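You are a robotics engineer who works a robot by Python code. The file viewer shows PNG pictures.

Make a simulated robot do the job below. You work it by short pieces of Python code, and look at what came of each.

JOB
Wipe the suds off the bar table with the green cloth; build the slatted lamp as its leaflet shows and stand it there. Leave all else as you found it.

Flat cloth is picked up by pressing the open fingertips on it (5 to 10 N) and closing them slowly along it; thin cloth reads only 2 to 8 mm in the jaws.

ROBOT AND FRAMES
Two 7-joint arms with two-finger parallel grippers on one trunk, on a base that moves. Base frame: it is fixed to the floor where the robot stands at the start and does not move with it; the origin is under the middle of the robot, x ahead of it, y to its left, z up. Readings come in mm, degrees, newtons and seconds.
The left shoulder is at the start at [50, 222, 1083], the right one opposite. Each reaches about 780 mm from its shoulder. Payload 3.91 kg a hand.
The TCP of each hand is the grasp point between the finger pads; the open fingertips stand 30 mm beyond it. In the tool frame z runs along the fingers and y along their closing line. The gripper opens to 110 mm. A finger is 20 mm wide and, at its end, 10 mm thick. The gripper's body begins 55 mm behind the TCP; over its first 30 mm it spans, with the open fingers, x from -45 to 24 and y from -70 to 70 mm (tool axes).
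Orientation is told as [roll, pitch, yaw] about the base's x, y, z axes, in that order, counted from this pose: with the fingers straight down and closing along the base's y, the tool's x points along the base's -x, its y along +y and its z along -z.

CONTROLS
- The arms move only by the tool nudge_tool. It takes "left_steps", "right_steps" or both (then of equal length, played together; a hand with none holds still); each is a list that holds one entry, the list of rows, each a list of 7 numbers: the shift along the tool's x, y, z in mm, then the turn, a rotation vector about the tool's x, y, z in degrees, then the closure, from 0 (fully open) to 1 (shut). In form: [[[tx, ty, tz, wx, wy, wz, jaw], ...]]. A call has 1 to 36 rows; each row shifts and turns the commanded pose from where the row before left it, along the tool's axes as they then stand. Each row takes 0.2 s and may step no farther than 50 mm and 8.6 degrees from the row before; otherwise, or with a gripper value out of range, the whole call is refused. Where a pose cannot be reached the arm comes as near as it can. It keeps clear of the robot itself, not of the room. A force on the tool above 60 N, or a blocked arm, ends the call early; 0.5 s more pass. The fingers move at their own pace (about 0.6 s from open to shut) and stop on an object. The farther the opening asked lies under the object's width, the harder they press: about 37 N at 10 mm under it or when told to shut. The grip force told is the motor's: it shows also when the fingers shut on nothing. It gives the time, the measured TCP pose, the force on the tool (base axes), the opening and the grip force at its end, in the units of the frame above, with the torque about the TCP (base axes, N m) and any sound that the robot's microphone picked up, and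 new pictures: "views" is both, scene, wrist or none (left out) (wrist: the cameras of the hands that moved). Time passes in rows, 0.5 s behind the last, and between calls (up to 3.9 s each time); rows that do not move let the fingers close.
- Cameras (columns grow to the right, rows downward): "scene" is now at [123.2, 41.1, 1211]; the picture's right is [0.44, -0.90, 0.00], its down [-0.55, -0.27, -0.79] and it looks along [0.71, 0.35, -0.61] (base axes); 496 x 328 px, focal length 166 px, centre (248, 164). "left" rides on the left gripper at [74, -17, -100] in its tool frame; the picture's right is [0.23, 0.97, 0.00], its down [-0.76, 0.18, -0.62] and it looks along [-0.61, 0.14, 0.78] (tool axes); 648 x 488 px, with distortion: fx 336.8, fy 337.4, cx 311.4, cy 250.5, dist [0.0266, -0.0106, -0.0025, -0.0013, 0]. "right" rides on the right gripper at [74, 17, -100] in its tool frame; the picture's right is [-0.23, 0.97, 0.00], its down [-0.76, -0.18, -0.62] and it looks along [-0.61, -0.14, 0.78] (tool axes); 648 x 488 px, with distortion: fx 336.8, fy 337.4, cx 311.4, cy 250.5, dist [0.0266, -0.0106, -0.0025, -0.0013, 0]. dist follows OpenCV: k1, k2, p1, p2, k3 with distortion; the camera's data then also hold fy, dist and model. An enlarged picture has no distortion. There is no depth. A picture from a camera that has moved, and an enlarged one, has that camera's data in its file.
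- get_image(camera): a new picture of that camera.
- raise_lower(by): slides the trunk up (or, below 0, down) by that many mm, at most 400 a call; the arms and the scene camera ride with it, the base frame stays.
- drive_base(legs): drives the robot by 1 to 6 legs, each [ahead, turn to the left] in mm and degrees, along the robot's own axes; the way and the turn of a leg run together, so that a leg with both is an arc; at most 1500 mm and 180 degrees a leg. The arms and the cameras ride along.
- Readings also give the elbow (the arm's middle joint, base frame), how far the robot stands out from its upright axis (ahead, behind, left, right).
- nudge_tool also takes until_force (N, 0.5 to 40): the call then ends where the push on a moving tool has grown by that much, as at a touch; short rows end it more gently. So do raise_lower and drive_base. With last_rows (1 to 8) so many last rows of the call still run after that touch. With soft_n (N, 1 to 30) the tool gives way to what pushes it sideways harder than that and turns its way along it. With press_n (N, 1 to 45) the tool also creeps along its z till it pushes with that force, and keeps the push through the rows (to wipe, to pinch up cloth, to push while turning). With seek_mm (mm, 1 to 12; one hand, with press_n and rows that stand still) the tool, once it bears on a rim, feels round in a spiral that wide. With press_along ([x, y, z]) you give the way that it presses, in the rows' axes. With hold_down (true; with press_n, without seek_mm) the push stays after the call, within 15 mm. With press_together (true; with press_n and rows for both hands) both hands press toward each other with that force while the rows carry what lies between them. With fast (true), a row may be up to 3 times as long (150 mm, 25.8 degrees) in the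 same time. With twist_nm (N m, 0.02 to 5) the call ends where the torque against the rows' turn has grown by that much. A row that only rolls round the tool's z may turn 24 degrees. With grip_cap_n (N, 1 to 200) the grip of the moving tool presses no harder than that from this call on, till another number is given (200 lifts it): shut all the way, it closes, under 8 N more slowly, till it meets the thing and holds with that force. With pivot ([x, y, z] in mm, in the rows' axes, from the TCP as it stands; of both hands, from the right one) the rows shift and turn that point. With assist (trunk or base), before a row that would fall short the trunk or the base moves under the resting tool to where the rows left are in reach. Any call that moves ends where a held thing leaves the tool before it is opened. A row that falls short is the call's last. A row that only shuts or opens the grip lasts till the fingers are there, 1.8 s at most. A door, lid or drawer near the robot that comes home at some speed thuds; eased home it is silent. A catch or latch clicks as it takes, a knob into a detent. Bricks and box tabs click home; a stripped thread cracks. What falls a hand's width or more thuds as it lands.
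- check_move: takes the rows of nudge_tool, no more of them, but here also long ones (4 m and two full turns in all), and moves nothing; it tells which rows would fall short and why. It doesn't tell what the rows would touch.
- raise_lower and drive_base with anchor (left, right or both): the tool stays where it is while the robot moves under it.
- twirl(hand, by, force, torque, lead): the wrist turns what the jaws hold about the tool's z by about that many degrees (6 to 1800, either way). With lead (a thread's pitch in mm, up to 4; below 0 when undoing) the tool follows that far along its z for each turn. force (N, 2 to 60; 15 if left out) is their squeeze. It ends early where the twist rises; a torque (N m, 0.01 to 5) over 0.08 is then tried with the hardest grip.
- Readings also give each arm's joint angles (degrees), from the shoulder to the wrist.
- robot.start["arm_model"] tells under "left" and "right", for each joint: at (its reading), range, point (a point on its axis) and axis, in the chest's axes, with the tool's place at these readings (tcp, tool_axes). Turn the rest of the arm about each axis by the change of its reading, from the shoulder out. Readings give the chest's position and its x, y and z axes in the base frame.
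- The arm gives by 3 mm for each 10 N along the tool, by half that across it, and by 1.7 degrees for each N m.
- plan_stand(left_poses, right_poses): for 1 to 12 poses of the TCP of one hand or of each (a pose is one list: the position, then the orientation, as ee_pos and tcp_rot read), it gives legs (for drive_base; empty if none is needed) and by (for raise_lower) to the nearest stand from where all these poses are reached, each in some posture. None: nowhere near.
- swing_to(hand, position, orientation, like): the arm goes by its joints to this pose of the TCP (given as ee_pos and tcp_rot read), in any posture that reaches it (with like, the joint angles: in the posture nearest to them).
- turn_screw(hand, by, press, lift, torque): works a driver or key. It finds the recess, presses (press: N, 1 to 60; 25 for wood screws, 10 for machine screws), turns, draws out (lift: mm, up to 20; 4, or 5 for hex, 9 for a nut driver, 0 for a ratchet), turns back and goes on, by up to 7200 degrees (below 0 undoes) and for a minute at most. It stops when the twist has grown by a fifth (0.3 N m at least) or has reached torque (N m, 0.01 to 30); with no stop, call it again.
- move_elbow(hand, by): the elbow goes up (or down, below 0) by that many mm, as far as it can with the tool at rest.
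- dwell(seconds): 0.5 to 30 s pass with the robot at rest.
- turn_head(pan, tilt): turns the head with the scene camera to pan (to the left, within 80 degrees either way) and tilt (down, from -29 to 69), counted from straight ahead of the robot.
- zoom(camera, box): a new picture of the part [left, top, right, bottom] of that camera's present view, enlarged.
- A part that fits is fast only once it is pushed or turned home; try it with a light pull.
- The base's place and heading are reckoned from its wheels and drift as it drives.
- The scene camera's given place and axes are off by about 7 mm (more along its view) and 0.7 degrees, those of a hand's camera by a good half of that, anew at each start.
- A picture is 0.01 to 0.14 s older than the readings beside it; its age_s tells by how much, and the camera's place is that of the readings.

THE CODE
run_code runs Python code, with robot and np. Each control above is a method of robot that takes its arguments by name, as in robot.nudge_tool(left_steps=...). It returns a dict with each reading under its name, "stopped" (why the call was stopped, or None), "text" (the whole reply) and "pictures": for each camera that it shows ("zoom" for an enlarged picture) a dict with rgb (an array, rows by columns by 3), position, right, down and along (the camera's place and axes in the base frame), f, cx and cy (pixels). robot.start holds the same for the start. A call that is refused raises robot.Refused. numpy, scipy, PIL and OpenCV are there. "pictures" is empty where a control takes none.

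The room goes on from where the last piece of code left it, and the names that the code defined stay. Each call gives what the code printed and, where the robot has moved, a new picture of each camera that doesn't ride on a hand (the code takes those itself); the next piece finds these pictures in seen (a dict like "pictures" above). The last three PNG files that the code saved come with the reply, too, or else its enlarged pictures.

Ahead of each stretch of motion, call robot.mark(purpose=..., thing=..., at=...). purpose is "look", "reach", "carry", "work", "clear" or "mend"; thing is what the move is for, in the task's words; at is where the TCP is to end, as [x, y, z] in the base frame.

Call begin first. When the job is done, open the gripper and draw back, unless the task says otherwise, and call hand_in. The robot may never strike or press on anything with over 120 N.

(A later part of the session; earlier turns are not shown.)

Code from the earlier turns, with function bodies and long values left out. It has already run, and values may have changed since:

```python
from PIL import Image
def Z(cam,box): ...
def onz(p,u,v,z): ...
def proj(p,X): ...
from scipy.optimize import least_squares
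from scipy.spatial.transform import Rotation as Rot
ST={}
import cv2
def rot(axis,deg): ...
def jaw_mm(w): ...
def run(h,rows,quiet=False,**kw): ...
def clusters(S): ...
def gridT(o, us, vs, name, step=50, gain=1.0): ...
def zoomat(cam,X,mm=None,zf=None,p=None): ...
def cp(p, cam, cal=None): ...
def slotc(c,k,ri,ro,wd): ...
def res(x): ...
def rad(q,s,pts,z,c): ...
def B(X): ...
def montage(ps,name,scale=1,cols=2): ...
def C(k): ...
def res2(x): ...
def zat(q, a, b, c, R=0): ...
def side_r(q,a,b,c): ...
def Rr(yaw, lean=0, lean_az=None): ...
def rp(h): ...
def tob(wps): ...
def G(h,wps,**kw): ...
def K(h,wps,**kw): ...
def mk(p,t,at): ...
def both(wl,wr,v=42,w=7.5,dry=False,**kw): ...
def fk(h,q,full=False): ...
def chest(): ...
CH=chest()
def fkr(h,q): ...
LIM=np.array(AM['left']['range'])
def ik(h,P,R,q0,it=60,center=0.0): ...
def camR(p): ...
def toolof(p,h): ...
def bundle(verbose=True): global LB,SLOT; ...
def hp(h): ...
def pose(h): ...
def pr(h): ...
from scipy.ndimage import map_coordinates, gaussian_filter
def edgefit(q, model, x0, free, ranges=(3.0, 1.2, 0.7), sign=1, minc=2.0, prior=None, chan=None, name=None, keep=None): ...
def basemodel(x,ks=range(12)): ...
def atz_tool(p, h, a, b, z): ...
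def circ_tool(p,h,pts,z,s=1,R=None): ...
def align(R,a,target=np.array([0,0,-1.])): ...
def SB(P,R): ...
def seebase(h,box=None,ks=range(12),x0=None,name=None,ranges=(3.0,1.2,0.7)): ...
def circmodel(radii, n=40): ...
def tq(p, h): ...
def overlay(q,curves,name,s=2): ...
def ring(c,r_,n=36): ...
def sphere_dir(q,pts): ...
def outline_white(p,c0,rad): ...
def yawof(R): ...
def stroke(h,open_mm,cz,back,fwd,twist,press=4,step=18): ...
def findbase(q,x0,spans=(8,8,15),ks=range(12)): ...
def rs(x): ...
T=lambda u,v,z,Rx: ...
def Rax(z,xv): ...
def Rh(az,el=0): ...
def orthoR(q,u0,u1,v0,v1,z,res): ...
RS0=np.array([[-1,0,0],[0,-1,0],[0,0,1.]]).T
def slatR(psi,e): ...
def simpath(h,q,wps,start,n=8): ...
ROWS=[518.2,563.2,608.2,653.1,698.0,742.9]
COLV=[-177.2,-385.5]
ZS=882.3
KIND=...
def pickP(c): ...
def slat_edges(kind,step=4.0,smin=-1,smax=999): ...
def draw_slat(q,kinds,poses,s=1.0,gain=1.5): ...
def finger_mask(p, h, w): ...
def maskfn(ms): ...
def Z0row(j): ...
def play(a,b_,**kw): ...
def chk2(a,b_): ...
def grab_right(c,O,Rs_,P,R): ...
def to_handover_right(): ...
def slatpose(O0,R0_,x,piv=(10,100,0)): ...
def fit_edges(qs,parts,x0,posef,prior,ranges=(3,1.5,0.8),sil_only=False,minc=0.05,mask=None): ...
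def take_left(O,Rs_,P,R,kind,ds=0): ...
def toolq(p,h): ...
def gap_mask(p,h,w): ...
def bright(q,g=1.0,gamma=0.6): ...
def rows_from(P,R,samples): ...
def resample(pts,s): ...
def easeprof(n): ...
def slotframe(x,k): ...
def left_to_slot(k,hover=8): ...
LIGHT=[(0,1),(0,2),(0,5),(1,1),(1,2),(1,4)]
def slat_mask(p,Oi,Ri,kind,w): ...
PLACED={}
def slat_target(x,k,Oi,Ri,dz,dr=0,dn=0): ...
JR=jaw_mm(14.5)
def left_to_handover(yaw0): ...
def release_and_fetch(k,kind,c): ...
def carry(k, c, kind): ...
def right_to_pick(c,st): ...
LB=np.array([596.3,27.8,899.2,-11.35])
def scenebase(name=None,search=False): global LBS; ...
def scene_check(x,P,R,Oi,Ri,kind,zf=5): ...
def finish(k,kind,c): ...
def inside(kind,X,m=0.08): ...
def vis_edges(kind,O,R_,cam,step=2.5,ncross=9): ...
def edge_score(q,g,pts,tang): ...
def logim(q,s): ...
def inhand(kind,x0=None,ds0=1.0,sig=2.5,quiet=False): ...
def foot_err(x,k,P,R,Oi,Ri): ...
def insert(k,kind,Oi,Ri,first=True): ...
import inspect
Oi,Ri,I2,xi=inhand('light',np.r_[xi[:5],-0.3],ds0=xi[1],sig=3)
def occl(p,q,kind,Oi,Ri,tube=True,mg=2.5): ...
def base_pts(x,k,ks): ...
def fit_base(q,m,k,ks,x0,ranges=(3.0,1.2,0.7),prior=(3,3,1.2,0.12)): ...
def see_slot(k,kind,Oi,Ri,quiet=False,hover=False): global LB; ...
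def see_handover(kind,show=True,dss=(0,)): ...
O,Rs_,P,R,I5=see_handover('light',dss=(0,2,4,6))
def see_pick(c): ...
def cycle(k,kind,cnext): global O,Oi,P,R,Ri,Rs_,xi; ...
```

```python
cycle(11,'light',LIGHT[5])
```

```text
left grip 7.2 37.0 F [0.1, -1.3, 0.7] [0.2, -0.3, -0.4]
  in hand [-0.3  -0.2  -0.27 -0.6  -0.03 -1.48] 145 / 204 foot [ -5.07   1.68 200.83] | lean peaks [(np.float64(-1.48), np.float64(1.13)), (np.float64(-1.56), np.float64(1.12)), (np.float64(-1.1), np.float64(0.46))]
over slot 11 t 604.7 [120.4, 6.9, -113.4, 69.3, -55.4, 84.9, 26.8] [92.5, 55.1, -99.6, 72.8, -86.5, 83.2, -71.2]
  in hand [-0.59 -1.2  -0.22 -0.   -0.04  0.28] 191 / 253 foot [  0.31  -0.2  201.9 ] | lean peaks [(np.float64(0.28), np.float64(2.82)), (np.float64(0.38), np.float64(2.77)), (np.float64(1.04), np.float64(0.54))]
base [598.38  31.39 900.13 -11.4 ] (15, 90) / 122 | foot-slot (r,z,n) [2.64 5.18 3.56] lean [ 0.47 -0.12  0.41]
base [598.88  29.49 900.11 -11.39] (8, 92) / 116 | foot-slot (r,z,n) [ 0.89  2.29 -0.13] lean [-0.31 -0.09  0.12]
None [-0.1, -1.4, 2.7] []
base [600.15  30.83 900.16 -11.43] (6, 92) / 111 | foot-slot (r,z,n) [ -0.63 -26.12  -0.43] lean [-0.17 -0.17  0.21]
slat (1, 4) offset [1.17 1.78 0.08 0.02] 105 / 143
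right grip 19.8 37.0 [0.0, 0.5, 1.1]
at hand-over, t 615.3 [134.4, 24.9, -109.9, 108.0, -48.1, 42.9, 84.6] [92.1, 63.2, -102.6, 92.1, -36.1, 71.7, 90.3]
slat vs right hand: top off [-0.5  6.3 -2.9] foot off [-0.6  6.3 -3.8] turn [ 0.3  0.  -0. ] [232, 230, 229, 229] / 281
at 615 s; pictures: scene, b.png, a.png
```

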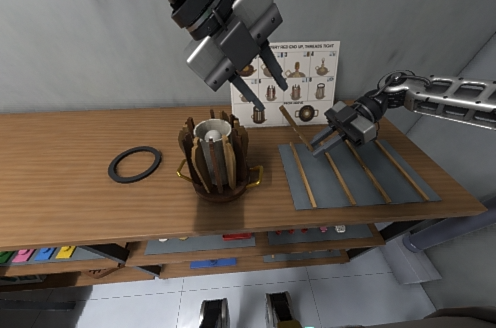

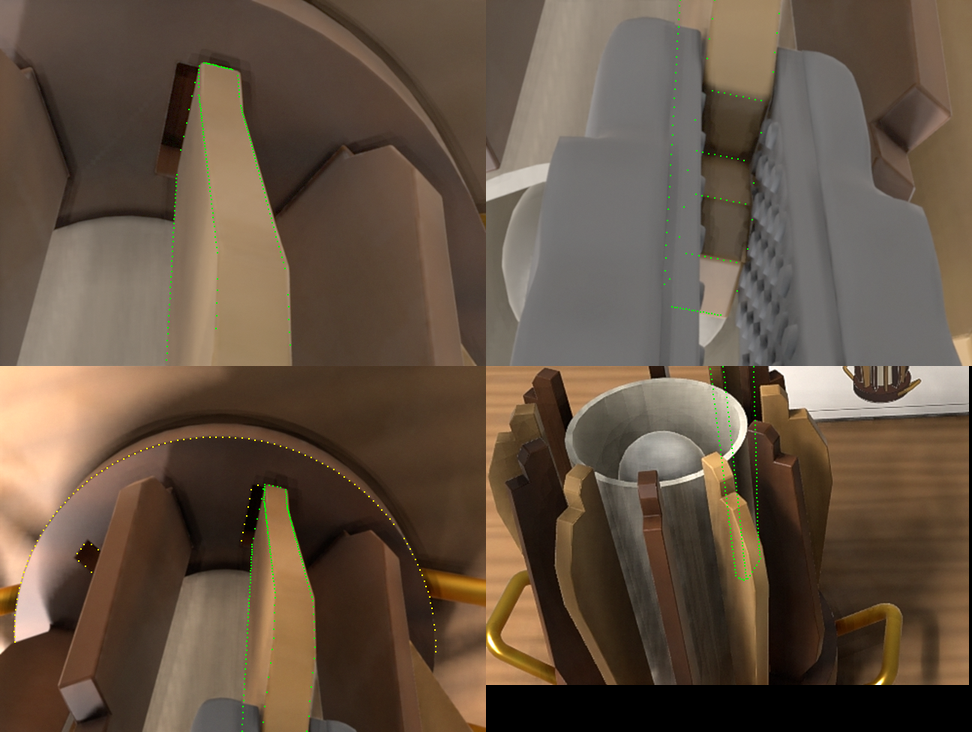

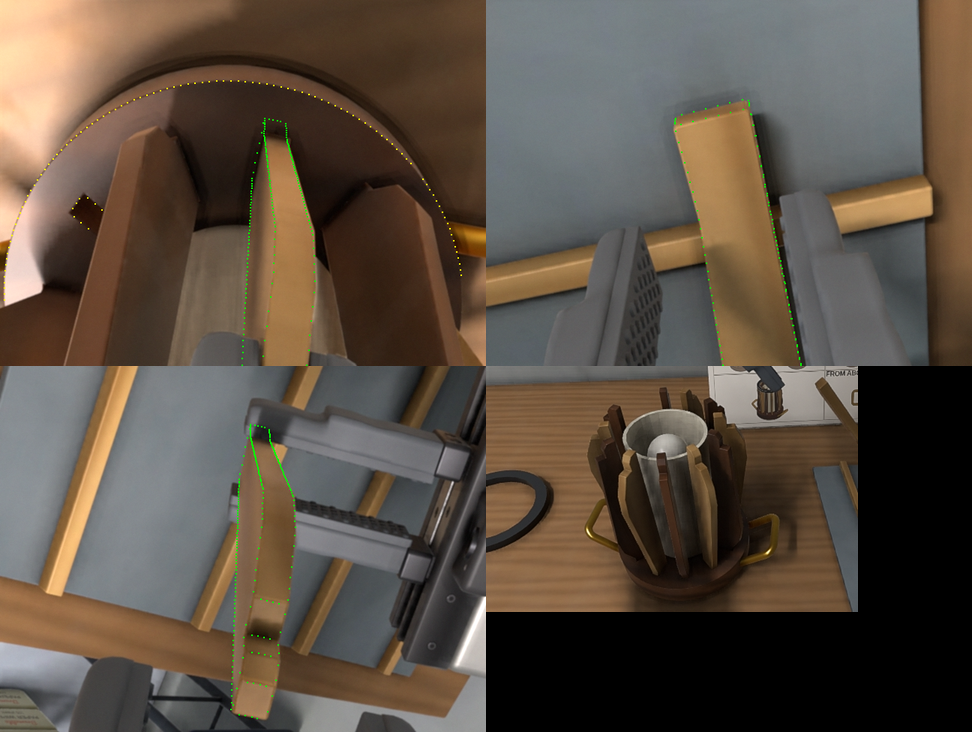

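```python
pr_=zoomat('scene',B([672,305,870]),zf=6); q=cp(pr_,'scene')
Image.fromarray(bright(q)['rgb']).resize((992,656),Image.LANCZOS).save('a.png')
p2=zoomat('scene',B([880,-190,1000]),zf=6); Image.fromarray(bright(p2)['rgb']).resize((992,656),Image.LANCZOS).save('b.png')
print(ST['left_joint angles'],ST['right_joint angles'])
```

```text
[134.4, 24.9, -109.9, 108.0, -48.1, 42.9, 84.6] [92.1, 63.2, -102.6, 92.1, -36.1, 71.7, 90.3]
at 615 s; pictures: a.png, b.png
```

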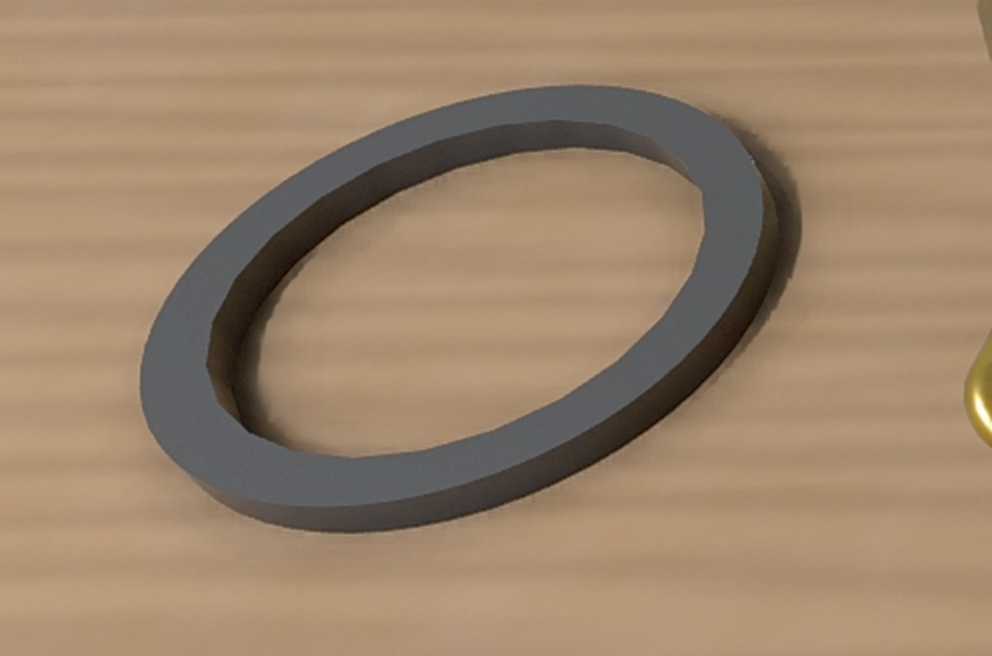

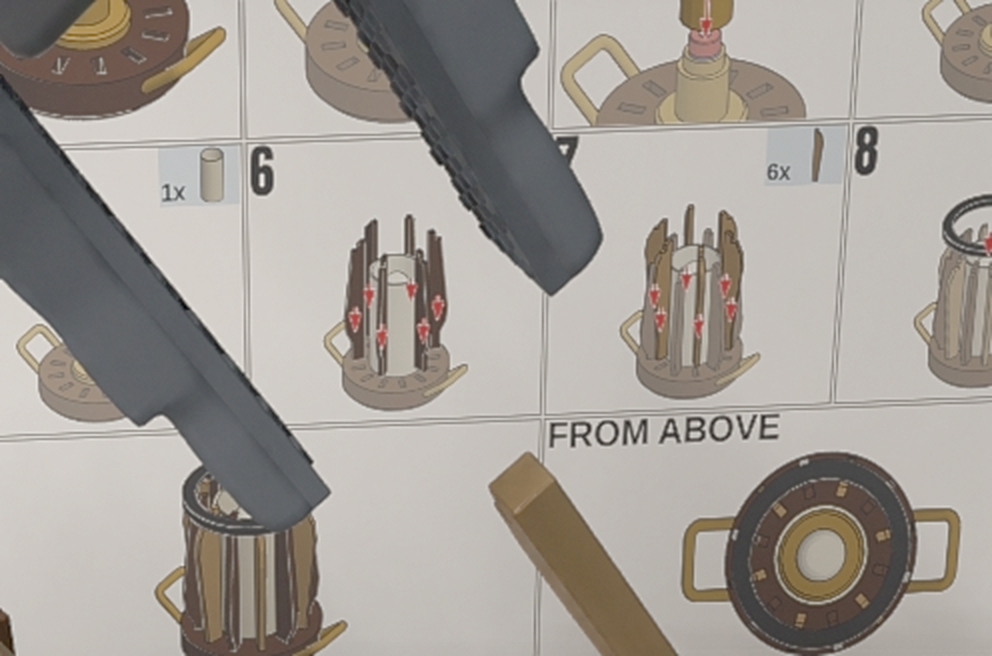

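```python
def orth(q,c,z,half=90,s=5):
    g=np.arange(-half,half,1/s)+0.5/s; UU,VV=np.meshgrid(c[0]-g,c[1]-g,indexing='ij')
    cc=proj(q,np.stack([UU,VV,0*UU+z],-1)); return cv2.remap(q['rgb'],(cc[...,0]-.5).astype(np.float32),(cc[...,1]-.5).astype(np.float32),cv2.INTER_CUBIC)
qb=bright(q)
pts=np.array([[583,86],[141,375],[340,505],[762,205]])/2
print([onz(q,*a,875).round(1) for a in pts])
# top face by colour
im=q['rgb'].astype(float); top=(im[...,2]>im[...,0]*0.98)&(im.mean(2)>20)
top=cv2.morphologyEx(top.astype(np.uint8),cv2.MORPH_OPEN,np.ones((2,2),np.uint8))
cs,hier=cv2.findContours(top,cv2.RETR_CCOMP,cv2.CHAIN_APPROX_NONE); cs=sorted(cs,key=len)[::-1]
for zt in (874,877):
  for c_ in cs[:2]:
    X=np.array([onz(q,a+.5,b+.5,zt) for a,b in c_[:,0]])[:,:2]
    f=least_squares(lambda x:np.linalg.norm(X-x[:2],axis=1)-x[2],[670,305,70],loss='soft_l1',f_scale=0.3); print(zt,f.x.round(2),np.std(f.fun).round(2))
RC=f.x[:2]
Image.fromarray(orth(qb,RC,877)).save('a.png')
```

```text
[array([764.6, 316.8, 875. ]), array([654.4, 395.5, 875. ]), array([606.4, 323.8, 875. ]), array([708.3, 247.2, 875. ])]
874 [684.96 322.45  78.23] 0.29
874 [685.42 322.42  64.64] 0.39
877 [682.04 319.87  77.66] 0.29
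877 [682.49 319.84  64.17] 0.38
at 615 s; pictures: a.png
```

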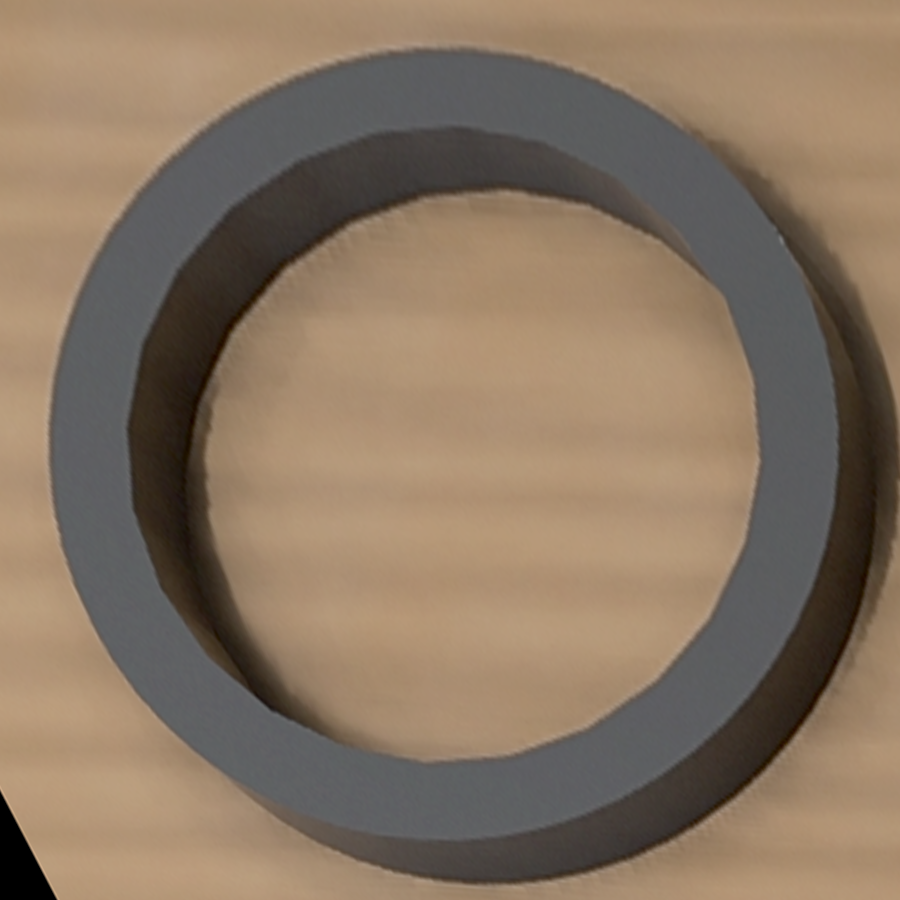

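```python
def hframe(h,az0=None,al=45):
    az=(LB[3]+90 if az0 is None else az0)+(0 if h=='left' else 180); e=np.array([np.cos(np.radians(az)),np.sin(np.radians(az)),0])
    zt=-np.sin(np.radians(al))*e-np.cos(np.radians(al))*np.array([0,0,1.]); a0=np.radians(az-(90 if h=='left' else 270)); xt=np.array([np.cos(a0),np.sin(a0),0])
    return e,np.c_[xt,np.cross(zt,xt),zt]
print(hp('right')[0],hp('left')[0],CH[0],LIM.tolist())
for h in ('left','right'):
    e,Rh=hframe(h); bar=np.r_[LB[:2],913]+e*118
    q0=ST[h+'_joint angles']
    for back,dz in ((220,0),(100,0),(14,0),(14,60)):
        q0,err,el=ik(h,bar-Rh[:,2]*back+[0,0,dz],Rh,q0,center=0.05); print(h,back,dz,q0.round(0),round(err,2),el.round(0))
q0,err,el=ik('left',np.array([696,390,900.]),Rr(168.6),ST['left_joint angles'],center=0.05); print(q0.round(0),err)
```

```text
[ 590.81 -234.77 1000.03] [ 543.    -72.01 1174.02] [ 164.19  -28.33 1164.8 ] [[-66.0, 170.0], [-23.0, 147.0], [-147.0, 147.0], [2.0, 144.0], [-164.0, 164.0], [-115.0, 115.0], [-172.0, 172.0]]
left 220 0 [ 99.  56. -98.  62. -40.  96.  -3.] 0.0 [ 389.  432. 1192.]
left 100 0 [ 86.  56. -93.  79. -46.  78.   3.] 0.0 [ 388.  434. 1151.]
left 14 0 [ 75.  52. -89.  85. -52.  67.   7.] 0.0 [ 400.  420. 1115.]
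left 14 60 [ 80.  54. -84.  88. -53.  73.  14.] 0.0 [ 397.  426. 1133.]
right 220 0 [ 93.  82. -85. 121. -56.  62.  45.] 0.0 [ 284. -541. 1170.]
right 100 0 [ 79.  67. -87. 122. -75.  46.  57.] 0.0 [ 353. -514. 1140.]
right 14 0 [ 70.  54. -87. 116. -90.  40.  67.] 0.0 [ 401. -476. 1099.]
right 14 60 [ 74.  55. -81. 119. -86.  48.  70.] 0.0 [ 401. -480. 1116.]
[  89.   49. -106.   59.  -82.   76.   -3.] 0.001741957283070151
at 615 s; pictures: none, as the robot has not moved
```

```python
JH=jaw_mm(40)
eR,RHr=hframe('right'); WAITR=np.r_[LB[:2],913]+eR*118-RHr[:,2]*235
exec(inspect.getsource(carry).replace("((560,-260,1080),Rr(125),JO)","(WAITR,RHr,JO)"))
k=1; kind='light'
take_left(O,Rs_,P,R,kind,-0.5)
Oi,Ri,I,xi=inhand(kind,ds0=0,sig=4)
carry(k,None,kind)
Oi,Ri,I2,xi=inhand(kind,np.r_[xi[:3],0.25,0,-0.3],ds0=xi[1],sig=3)
x,P,R,I3=see_slot(k,kind,Oi,Ri,quiet=True,hover=True)
montage(I2+[I3],'b.png',0.75,2)
assert abs(xi[5])<1.6
d,I=insert(k,kind,Oi,Ri); print(d)
montage(I+[zoomat('scene',B([598,29,980]),zf=3)],'a.png',0.75,2)
```

```text
left grip 7.2 36.5 F [-0.4, 0.8, 0.8] [0.2, -0.3, -1.1]
  in hand [-0.7  -0.   -0.35  0.08 -0.04 -2.06] 163 / 218 foot [ -7.34  -0.6  200.59] | lean peaks [(np.float64(-2.06), np.float64(1.14)), (np.float64(-2.14), np.float64(1.14)), (np.float64(-1.66), np.float64(0.44))]
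over slot 1 t 621.9 [128.7, 15.1, -125.5, 78.8, -48.0, 78.4, 79.6] [97.2, 83.8, -88.4, 120.4, -54.1, 63.5, 44.2]
  in hand [-0.5   0.2  -0.09  0.52 -0.04 -0.38] 234 / 256 foot [ -1.72  -1.77 200.49] | lean peaks [(np.float64(-0.38), np.float64(3.42)), (np.float64(-0.28), np.float64(3.36)), (np.float64(0.76), np.float64(2.73))]
base [597.19  30.62 899.71 -11.36] (4, 90) / 108 | foot-slot (r,z,n) [-1.88  5.76 -0.04] lean [ 0.37 -0.18 -0.54]
base [596.1   32.9  901.42 -11.47] (10, 84) / 110 | foot-slot (r,z,n) [-0.46  3.08  0.94] lean [ 0.02  0.1  -0.11]
stopped in row 9 (left hand): the force  [0.6, -0.2, 1.7] []
base [597.16  33.05 900.44 -11.33] (0, 80) / 99 | foot-slot (r,z,n) [ -0.05 -24.68  -0.61] lean [-0.11  0.04 -0.12]
[ -0.05 -24.68  -0.61]
at 625 s; pictures: scene, b.png, a.png
```

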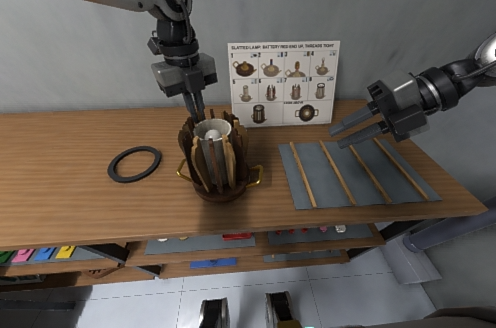

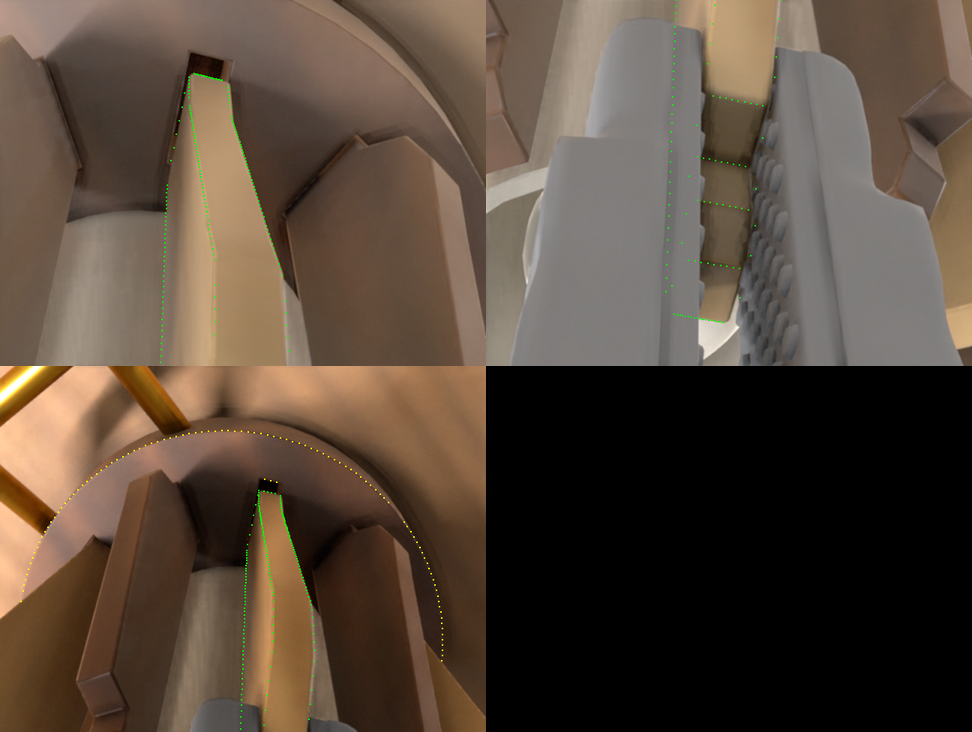

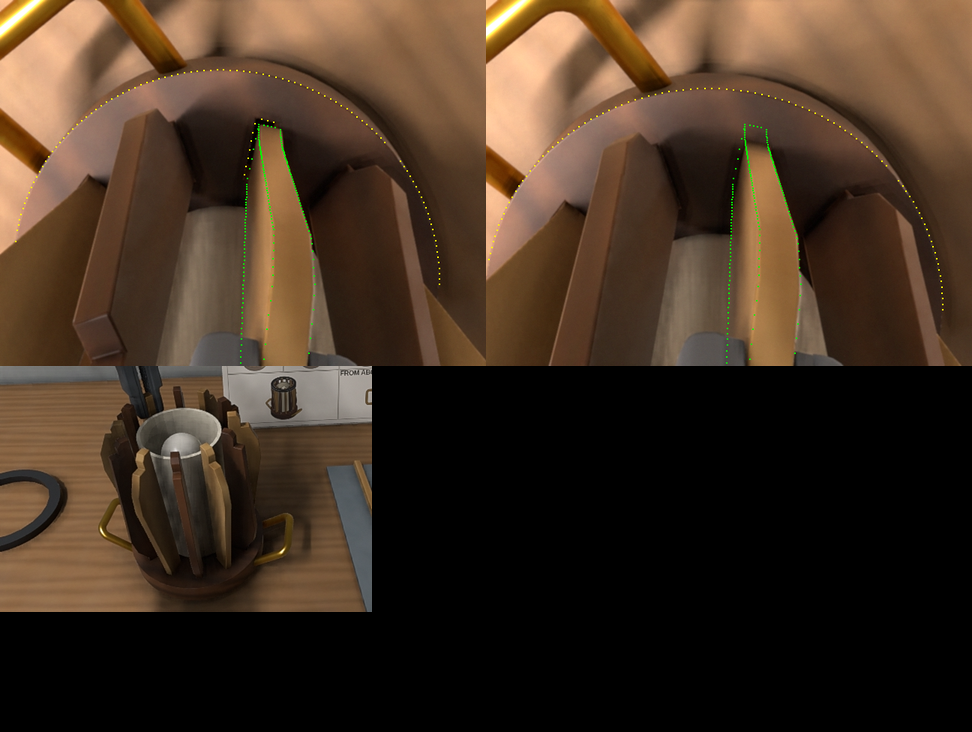

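```python
PLACED[1]='light'
P,R=hp('left'); YR=LB[3]+180; eL=np.array([np.cos(np.radians(YR-90)),np.sin(np.radians(YR-90)),0])
GP=np.array([681.5,320.5,900])+eL*71
mk('clear','light slat',P+[0,0,52])
run('left',[Z0row(JR)],quiet=True)
run('left',[[0,0,-10,0,0,0,JR],[0,0,-20,0,0,0,JR],[0,0,-22,0,0,0,JR]],quiet=True)
P,R=hp('left')
mk('reach','ring',GP)
r=G('left',[((668,170,1125),Rr(198),jaw_mm(30)),((690,335,1040),Rr(175),JH),(GP+[0,0,75],Rr(YR),JH),(GP+[0,0,45],Rr(YR),JH)],start=SB(P,R))
p=robot.get_image(camera='left')['pictures']['left']; Image.fromarray(bright(p)['rgb']).save('a.png')
I=zoomat('scene',B([598,29,1000]),zf=4); Image.fromarray(bright(I)['rgb']).resize((992,656),Image.LANCZOS).save('b.png')
```

```text
left uv [696.5 390.9 946. ] rot [-0.1, 0.1, -168.8] F [-0.9, -0.2, -0.3] M [-0.03, -0.03, -0.02] w 40.2 gf 0.2 q [103.2, 46.9, -123.6, 60.2, -69.9, 74.2, -4.2]
  t 629.4 stopped None ["left joints allow a turn about the tool's z of: [170.0, -180.0]", 'stops so far: 1']
at 629 s; pictures: scene, a.png, b.png
```

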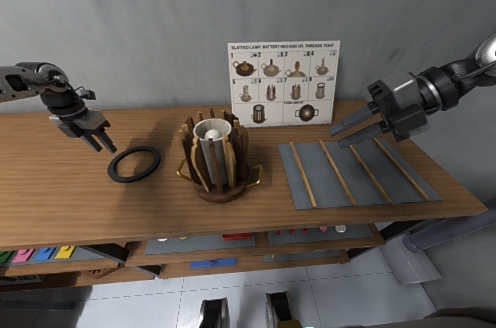

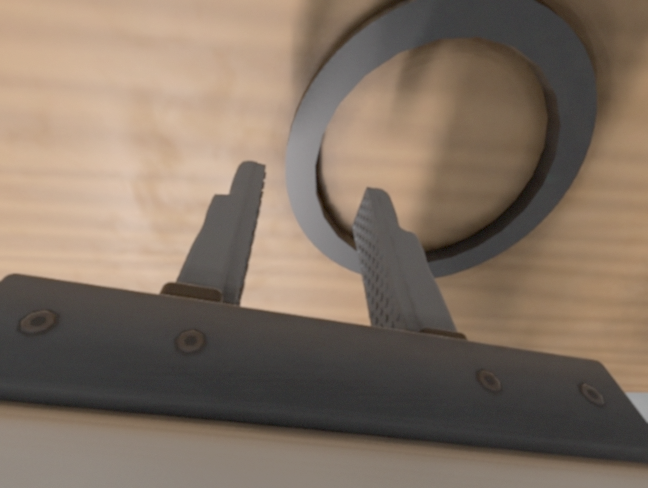

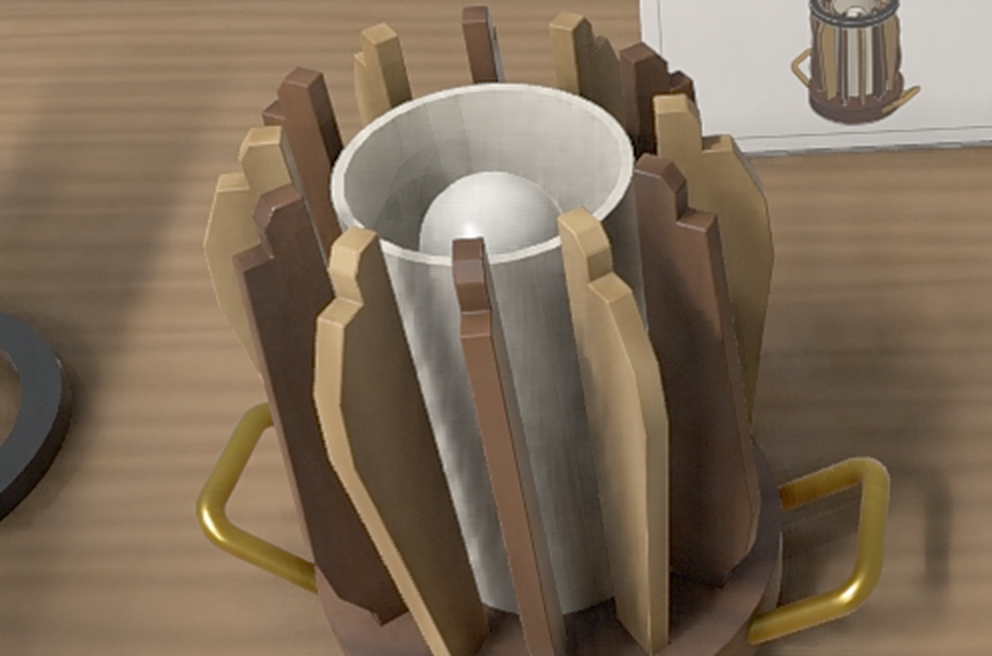

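```python
def ring_edges(ri,ro,th,n=96):
    # ring frame: origin at the middle of the top face, z up
    out=[]
    for a in np.linspace(0,2*np.pi,n,endpoint=False):
        e=np.array([np.cos(a),np.sin(a),0]); t=np.array([-e[1],e[0],0]); z=np.array([0,0,1.])
        out+=[(e*ro,t,e,z),(e*ri,t,-e,z),(e*ro-z*th,t,e,-z),(e*ri-z*th,t,-e,-z)]
    return np.array(out)
def fit_ring(qs,ms,x0,prior,ranges=(3,1.5,0.7),R0=np.eye(3)):
    # x: centre(3), tilt(2), ri, ro, th
    x=np.array(x0,float); Gs=[np.log(np.stack([gaussian_filter(q['rgb'][...,k].astype(float),0.8) for k in range(3)],-1)+8) for q in qs]
    def mdl(x):
        E=ring_edges(*x[5:8]); R_=Rot.from_rotvec(np.radians([x[3],x[4],0])).as_matrix()@R0
        return x[:3]+E[:,0]@R_.T,E[:,1]@R_.T,E[:,2]@R_.T,E[:,3]@R_.T
    for rg in ranges:
        obs=[]; Pw,T_,N1,N2=mdl(x)
        for q,g,m in zip(qs,Gs,ms):
            h,w=g.shape[:2]; vw=q['position']-Pw; vw/=np.linalg.norm(vw,axis=1)[:,None]; f1=(N1*vw).sum(1); f2=(N2*vw).sum(1)
            vis=((f2>0)&((f1<-0.02)|(f1>0.2)))|((f2<0)&(f1>0.2))
            c=proj(q,Pw); t=proj(q,Pw+T_*0.5)-c; nn=np.c_[t[:,1],-t[:,0]]/np.linalg.norm(t,axis=1)[:,None]; ppm=q['f']/((Pw-q['position'])@q['along'])
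            s=np.linspace(-1,1,41); pts=c[:,None]+(s[None]*(rg*ppm[:,None]+1))[...,None]*nn[:,None]
            vis&=(pts[...,0].min(1)>2)&(pts[...,0].max(1)<w-2)&(pts[...,1].min(1)>2)&(pts[...,1].max(1)<h-2)
            if m is not None: vis&=m[np.clip(c[:,1].astype(int),0,h-1),np.clip(c[:,0].astype(int),0,w-1)]>0
            sm=lambda o:np.stack([map_coordinates(g[...,k],[(pts+o*nn[:,None])[...,1]-.5,(pts+o*nn[:,None])[...,0]-.5],order=1,mode='nearest') for k in range(3)],-1)
            d=np.linalg.norm(np.exp(sm(1.1))-np.exp(sm(-1.1)),axis=-1)*np.exp(-0.5*(s/1.0)**2); i=d.argmax(1); ar=np.arange(len(i)); vis&=(d[ar,i]>5)&(i>0)&(i<40)
            obs.append((q,vis,pts[ar,i],nn/ppm[:,None]))
        def rs(y):
            Pw=mdl(y)[0]; out=np.concatenate([((proj(q,Pw[v])-e[v])*nn[v]).sum(1) for q,v,e,nn in obs])/0.2; k=max(rg*1.3,1.2)
            return np.r_[np.sign(out)*k*np.sqrt(np.log1p((out/k)**2)),(y-x0)/np.array(prior)]
        f=least_squares(rs,x); x=f.x
    r_=f.fun[:-8]; Is=[overlay(q,[mdl(x)[0][v]],None,1) for q,v,e,nn in obs]
    return x,int((np.abs(r_)<1).sum()),len(r_),Is
pL=Z('left',[230,0,630,301]); qL=cp(pL,'left'); mL=cv2.erode(finger_mask(pL,'left',ST['left_grip_width']),np.ones((5,5),np.uint8))
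qS=cp(zoomat('scene',B([682,320,870]),zf=6),'scene')
xs,ni,n,I1=fit_ring([qS],[None],np.array([681.5,319.5,877.5,0,0,63.6,78.3,11.5]),[5,5,0.05,0.01,0.01,2,2,3]); print('scene',xs.round(2),ni,n)
xl,ni,n,I2=fit_ring([qL],[mL],np.array([681.5,320.5,878,0,0,63.6,78.3,11.5]),[5,5,0.05,1,1,2,2,3],ranges=(5,3,1.5,0.7)); print('left',xl.round(2),ni,n)
xl2,ni,n,I2=fit_ring([qL],[mL],np.r_[xl[:5],xs[5:]],[5,5,5,1,1,.02,.02,1]); print('left, size from scene',xl2.round(2),ni,n)
montage(I1+I2,'a.png',1,2); print(hp('left'))
```

```text
scene [683.11 320.72 877.5   -0.    -0.01  63.11  79.02  11.66] 217 242
left [678.66 321.43 878.     0.7   -0.3   67.91  78.54  15.97] 62 90
left, size from scene [680.71 322.88 877.79   0.51  -0.97  63.12  79.02   8.06] 36 64
(array([693.58, 392.  , 945.47]), array([[ 0.98, -0.19,  0.  ],
       [-0.19, -0.98,  0.  ],
       [ 0.  , -0.  , -1.  ]]))
at 629 s; pictures: a.png
```

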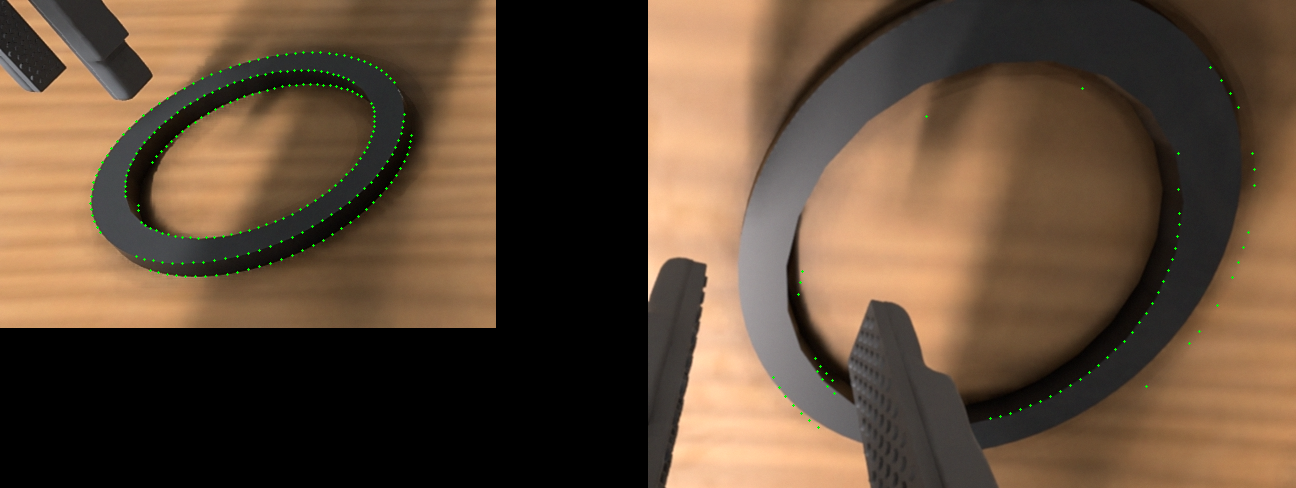

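```python
im=qL['rgb'].astype(float); top=((im[...,2]>im[...,0]*0.93)&(mL>0)).astype(np.uint8)
out=[]
for du in (-12,-6,0,6,12):
  for dv in (-12,-6,0,6,12):
    o=fit_ring([qL],[mL],np.array([681.5+du,320.5+dv,878,0,0,63.11,79.02,11.66]),[8,8,2,0.3,0.3,.02,.02,.05],ranges=(5,2.5,1.2,0.7)); out.append(o)
out.sort(key=lambda a:-a[1])
for o in out[:4]: print(o[0].round(2),o[1],o[2])
xl=out[0][0]
xl2,ni,n,I2=fit_ring([qL],[mL],xl,[8,8,5,1.5,1.5,1,.02,1],ranges=(1.2,0.7,0.7)); print(xl2.round(2),ni,n)
montage(out[0][3]+I2,'a.png',1,2)
```

```text
[685.42 327.28 875.06   0.4    0.14  63.1   79.03  11.7 ] 145 162
[685.42 327.27 875.05   0.4    0.16  63.1   79.03  11.7 ] 143 161
[685.42 327.28 875.06   0.4    0.15  63.1   79.03  11.7 ] 143 161
[685.42 327.28 875.05   0.39   0.15  63.1   79.03  11.7 ] 143 161
[685.46 327.27 875.09   0.39   0.21  63.05  79.03  11.81] 145 161
at 629 s; pictures: a.png
```

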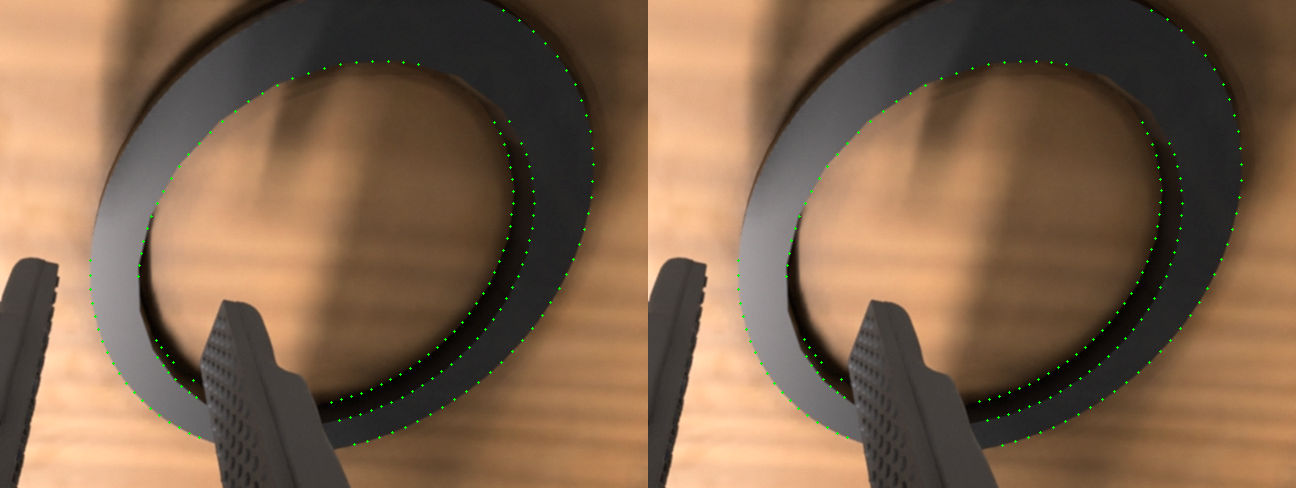

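```python
P,R=hp('left'); GP=np.r_[xl[:2],898.7]+eL*71.0
mk('reach','ring',GP)
r=G('left',[(GP+[0,0,24],R,jaw_mm(34)),(GP,R,jaw_mm(30))],start=SB(P,R),v=20)
assert abs(r['left_contact_force'][2])<4
pL=Z('left',[250,40,648,340]); qL=cp(pL,'left'); mL=cv2.erode(finger_mask(pL,'left',ST['left_grip_width']),np.ones((5,5),np.uint8)); P,R=toolof(pL,'left')
x2,ni,n,I2=fit_ring([qL],[mL],xl,[4,4,3,0.5,0.5,.02,.02,.05],ranges=(4,2,1.2,0.7)); print(x2.round(2),ni,n,'in tool',(R.T@(x2[:3]-P)).round(2))
montage(I2+[zoomat('scene',B(GP-[0,0,20]),zf=6)],'a.png',1,2)
```

```text
left uv [704.1 395.  898.7] rot [-0.3, 0.0, -168.7] F [0.3, -0.3, 1.0] M [0.02, -0.03, -0.02] w 30.1 gf 0.0 q [95.7, 44.0, -123.4, 53.9, -68.4, 69.2, -7.3]
  t 630.9 stopped None ["left joints allow a turn about the tool's z of: [160.0, -180.0]", 'stops so far: 1']
[685.52 326.01 875.24   0.38   0.16  63.09  79.03  11.74] 130 153 in tool [-1.28 70.68 22.95]
at 631 s; pictures: scene, a.png
```

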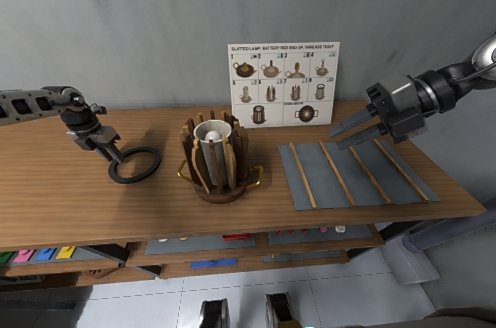

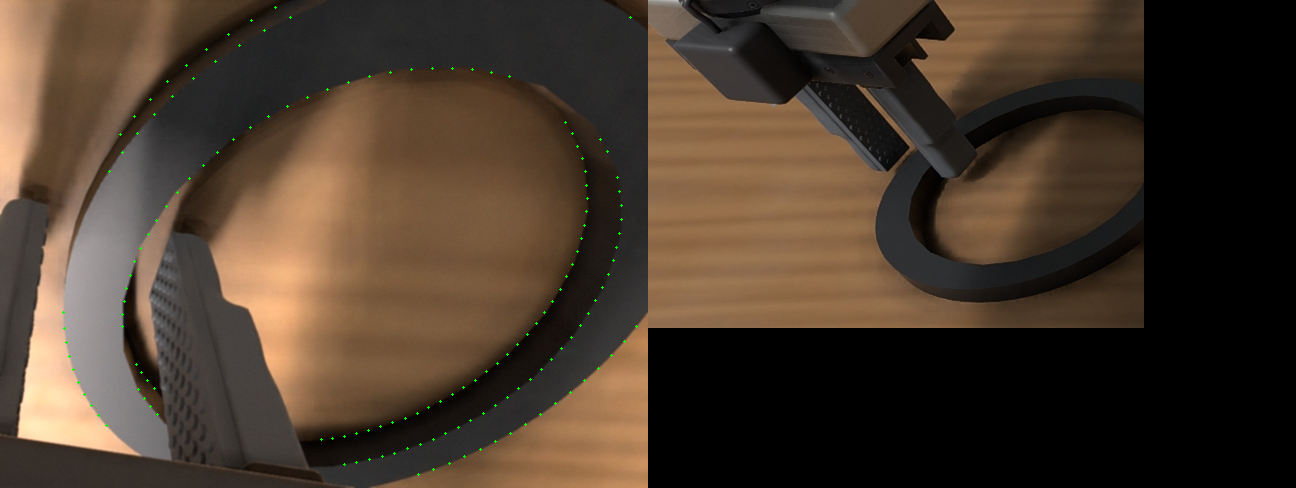

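```python
r=run('left',[Z0row(1)]); assert 13<r['left_grip_width']<19
P,R=hp('left'); HOV=np.array([598,31,1121.])+eL*70.7
mk('carry','ring onto the slats',HOV)
r=G('left',[(P+[0,0,45],R)],start=SB(P,R),v=22)
def ring_inhand(x0=None):
    pL=Z('left',[250,40,648,340]); qL=cp(pL,'left'); mL=cv2.erode(gap_mask(pL,'left',ST['left_grip_width']),np.ones((5,5),np.uint8)); P,R=toolof(pL,'left')
    c=P+R@(np.array([-1.2,70.7,23]) if x0 is None else x0)
    x2,ni,n,I2=fit_ring([qL],[mL],np.r_[c,0,0,63.1,79.03,11.7],[3,2,2,2,2,.02,.02,.05],ranges=(4,2,1.2,0.7)); print('ring',x2.round(2),ni,n,'in tool',(R.T@(x2[:3]-P)).round(2))
    return x2,P,R,I2
x2,P,R,I2=ring_inhand()
montage(I2+[zoomat('scene',B(x2[:3]),zf=5)],'a.png',1,2)
```

```text
left uv [704.  395.2 898.6] rot [-0.2, 0.0, -168.7] F [0.8, 0.1, -0.6] M [-0.02, -0.01, -0.02] w 14.4 gf 37.4 q [95.7, 44.0, -123.4, 53.9, -68.4, 69.2, -7.4]
  t 631.5 stopped None ["left joints allow a turn about the tool's z of: [160.0, -180.0]", 'stops so far: 1']
left uv [704.9 396.1 942.9] rot [-0.4, 0.0, -168.7] F [-0.4, -0.6, -1.1] M [0.08, 0.03, 0.04] w 14.4 gf 36.9 q [102.0, 45.6, -122.8, 56.6, -69.4, 75.0, -6.2]
  t 632.7 stopped None ["left joints allow a turn about the tool's z of: [160.0, -180.0]", 'stops so far: 1']
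ring [688.37 328.04 919.08   0.53   0.16  63.11  79.02  11.68] 126 127 in tool [ 1.02 70.1  23.31]
at 633 s; pictures: scene, a.png
```

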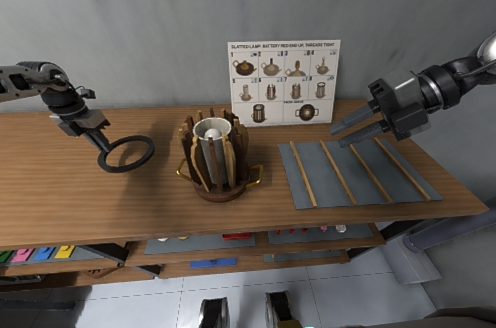

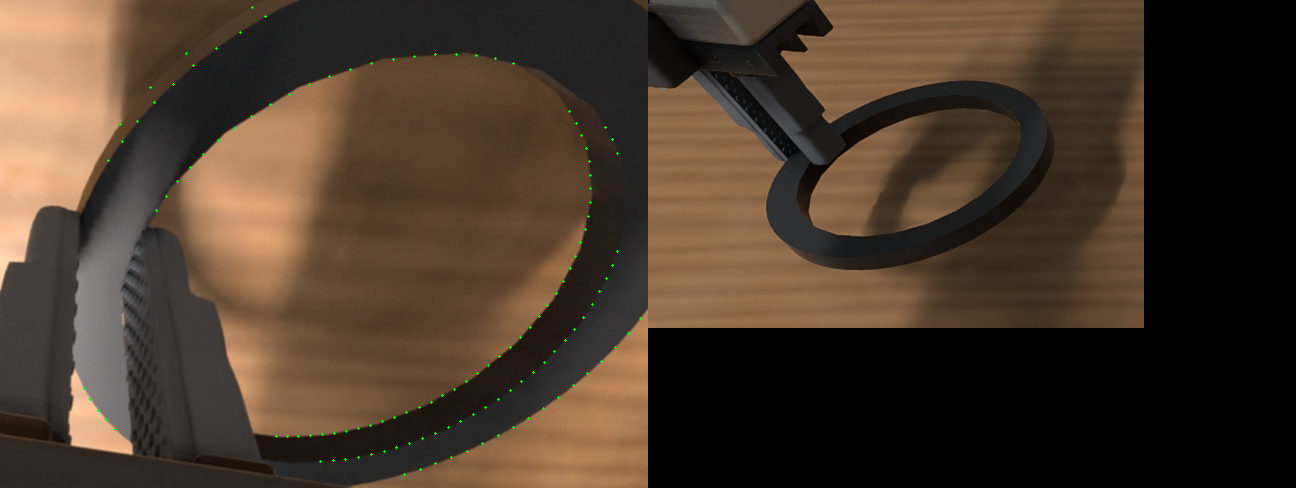

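```python
RIN=R.T@(x2[:3]-P)
Rh=Rr(YR); HOV=np.array([598,31,1096.5])-Rh@RIN
r=G('left',[((697,385,1020),Rh),((680,330,1105),Rh),((648,220,1140),Rh),(HOV+[3,14,14],Rh),(HOV,Rh)],start=SB(P,R),v=36)
x2,P,R,I2=ring_inhand(RIN)
p=robot.get_image(camera='left')['pictures']['left']
montage([bright(p),zoomat('scene',B([598,29,1070]),zf=4)],'a.png',1,2)
pL=Z('left',[250,40,648,340]); Image.fromarray(bright(pL)['rgb']).resize((1296,976),Image.LANCZOS).save('b.png')
```

```text
left uv [ 613.7   98.3 1122.7] rot [0.1, 0.1, -169.3] F [0.0, -0.1, -0.8] M [0.08, 0.01, 0.0] w 14.3 gf 37.2 q [127.2, 27.6, -114.2, 90.7, -57.5, 85.3, 42.1]
  t 635.8 stopped None ["left joints allow a turn about the tool's z of: [220.0, -150.0]", 'stops so far: 1']
ring [ 597.78   29.84 1098.27    0.18    0.19   63.1    79.03   11.68] 125 127 in tool [ 1.2  70.07 23.2 ]
at 636 s; pictures: scene, a.png, b.png
```

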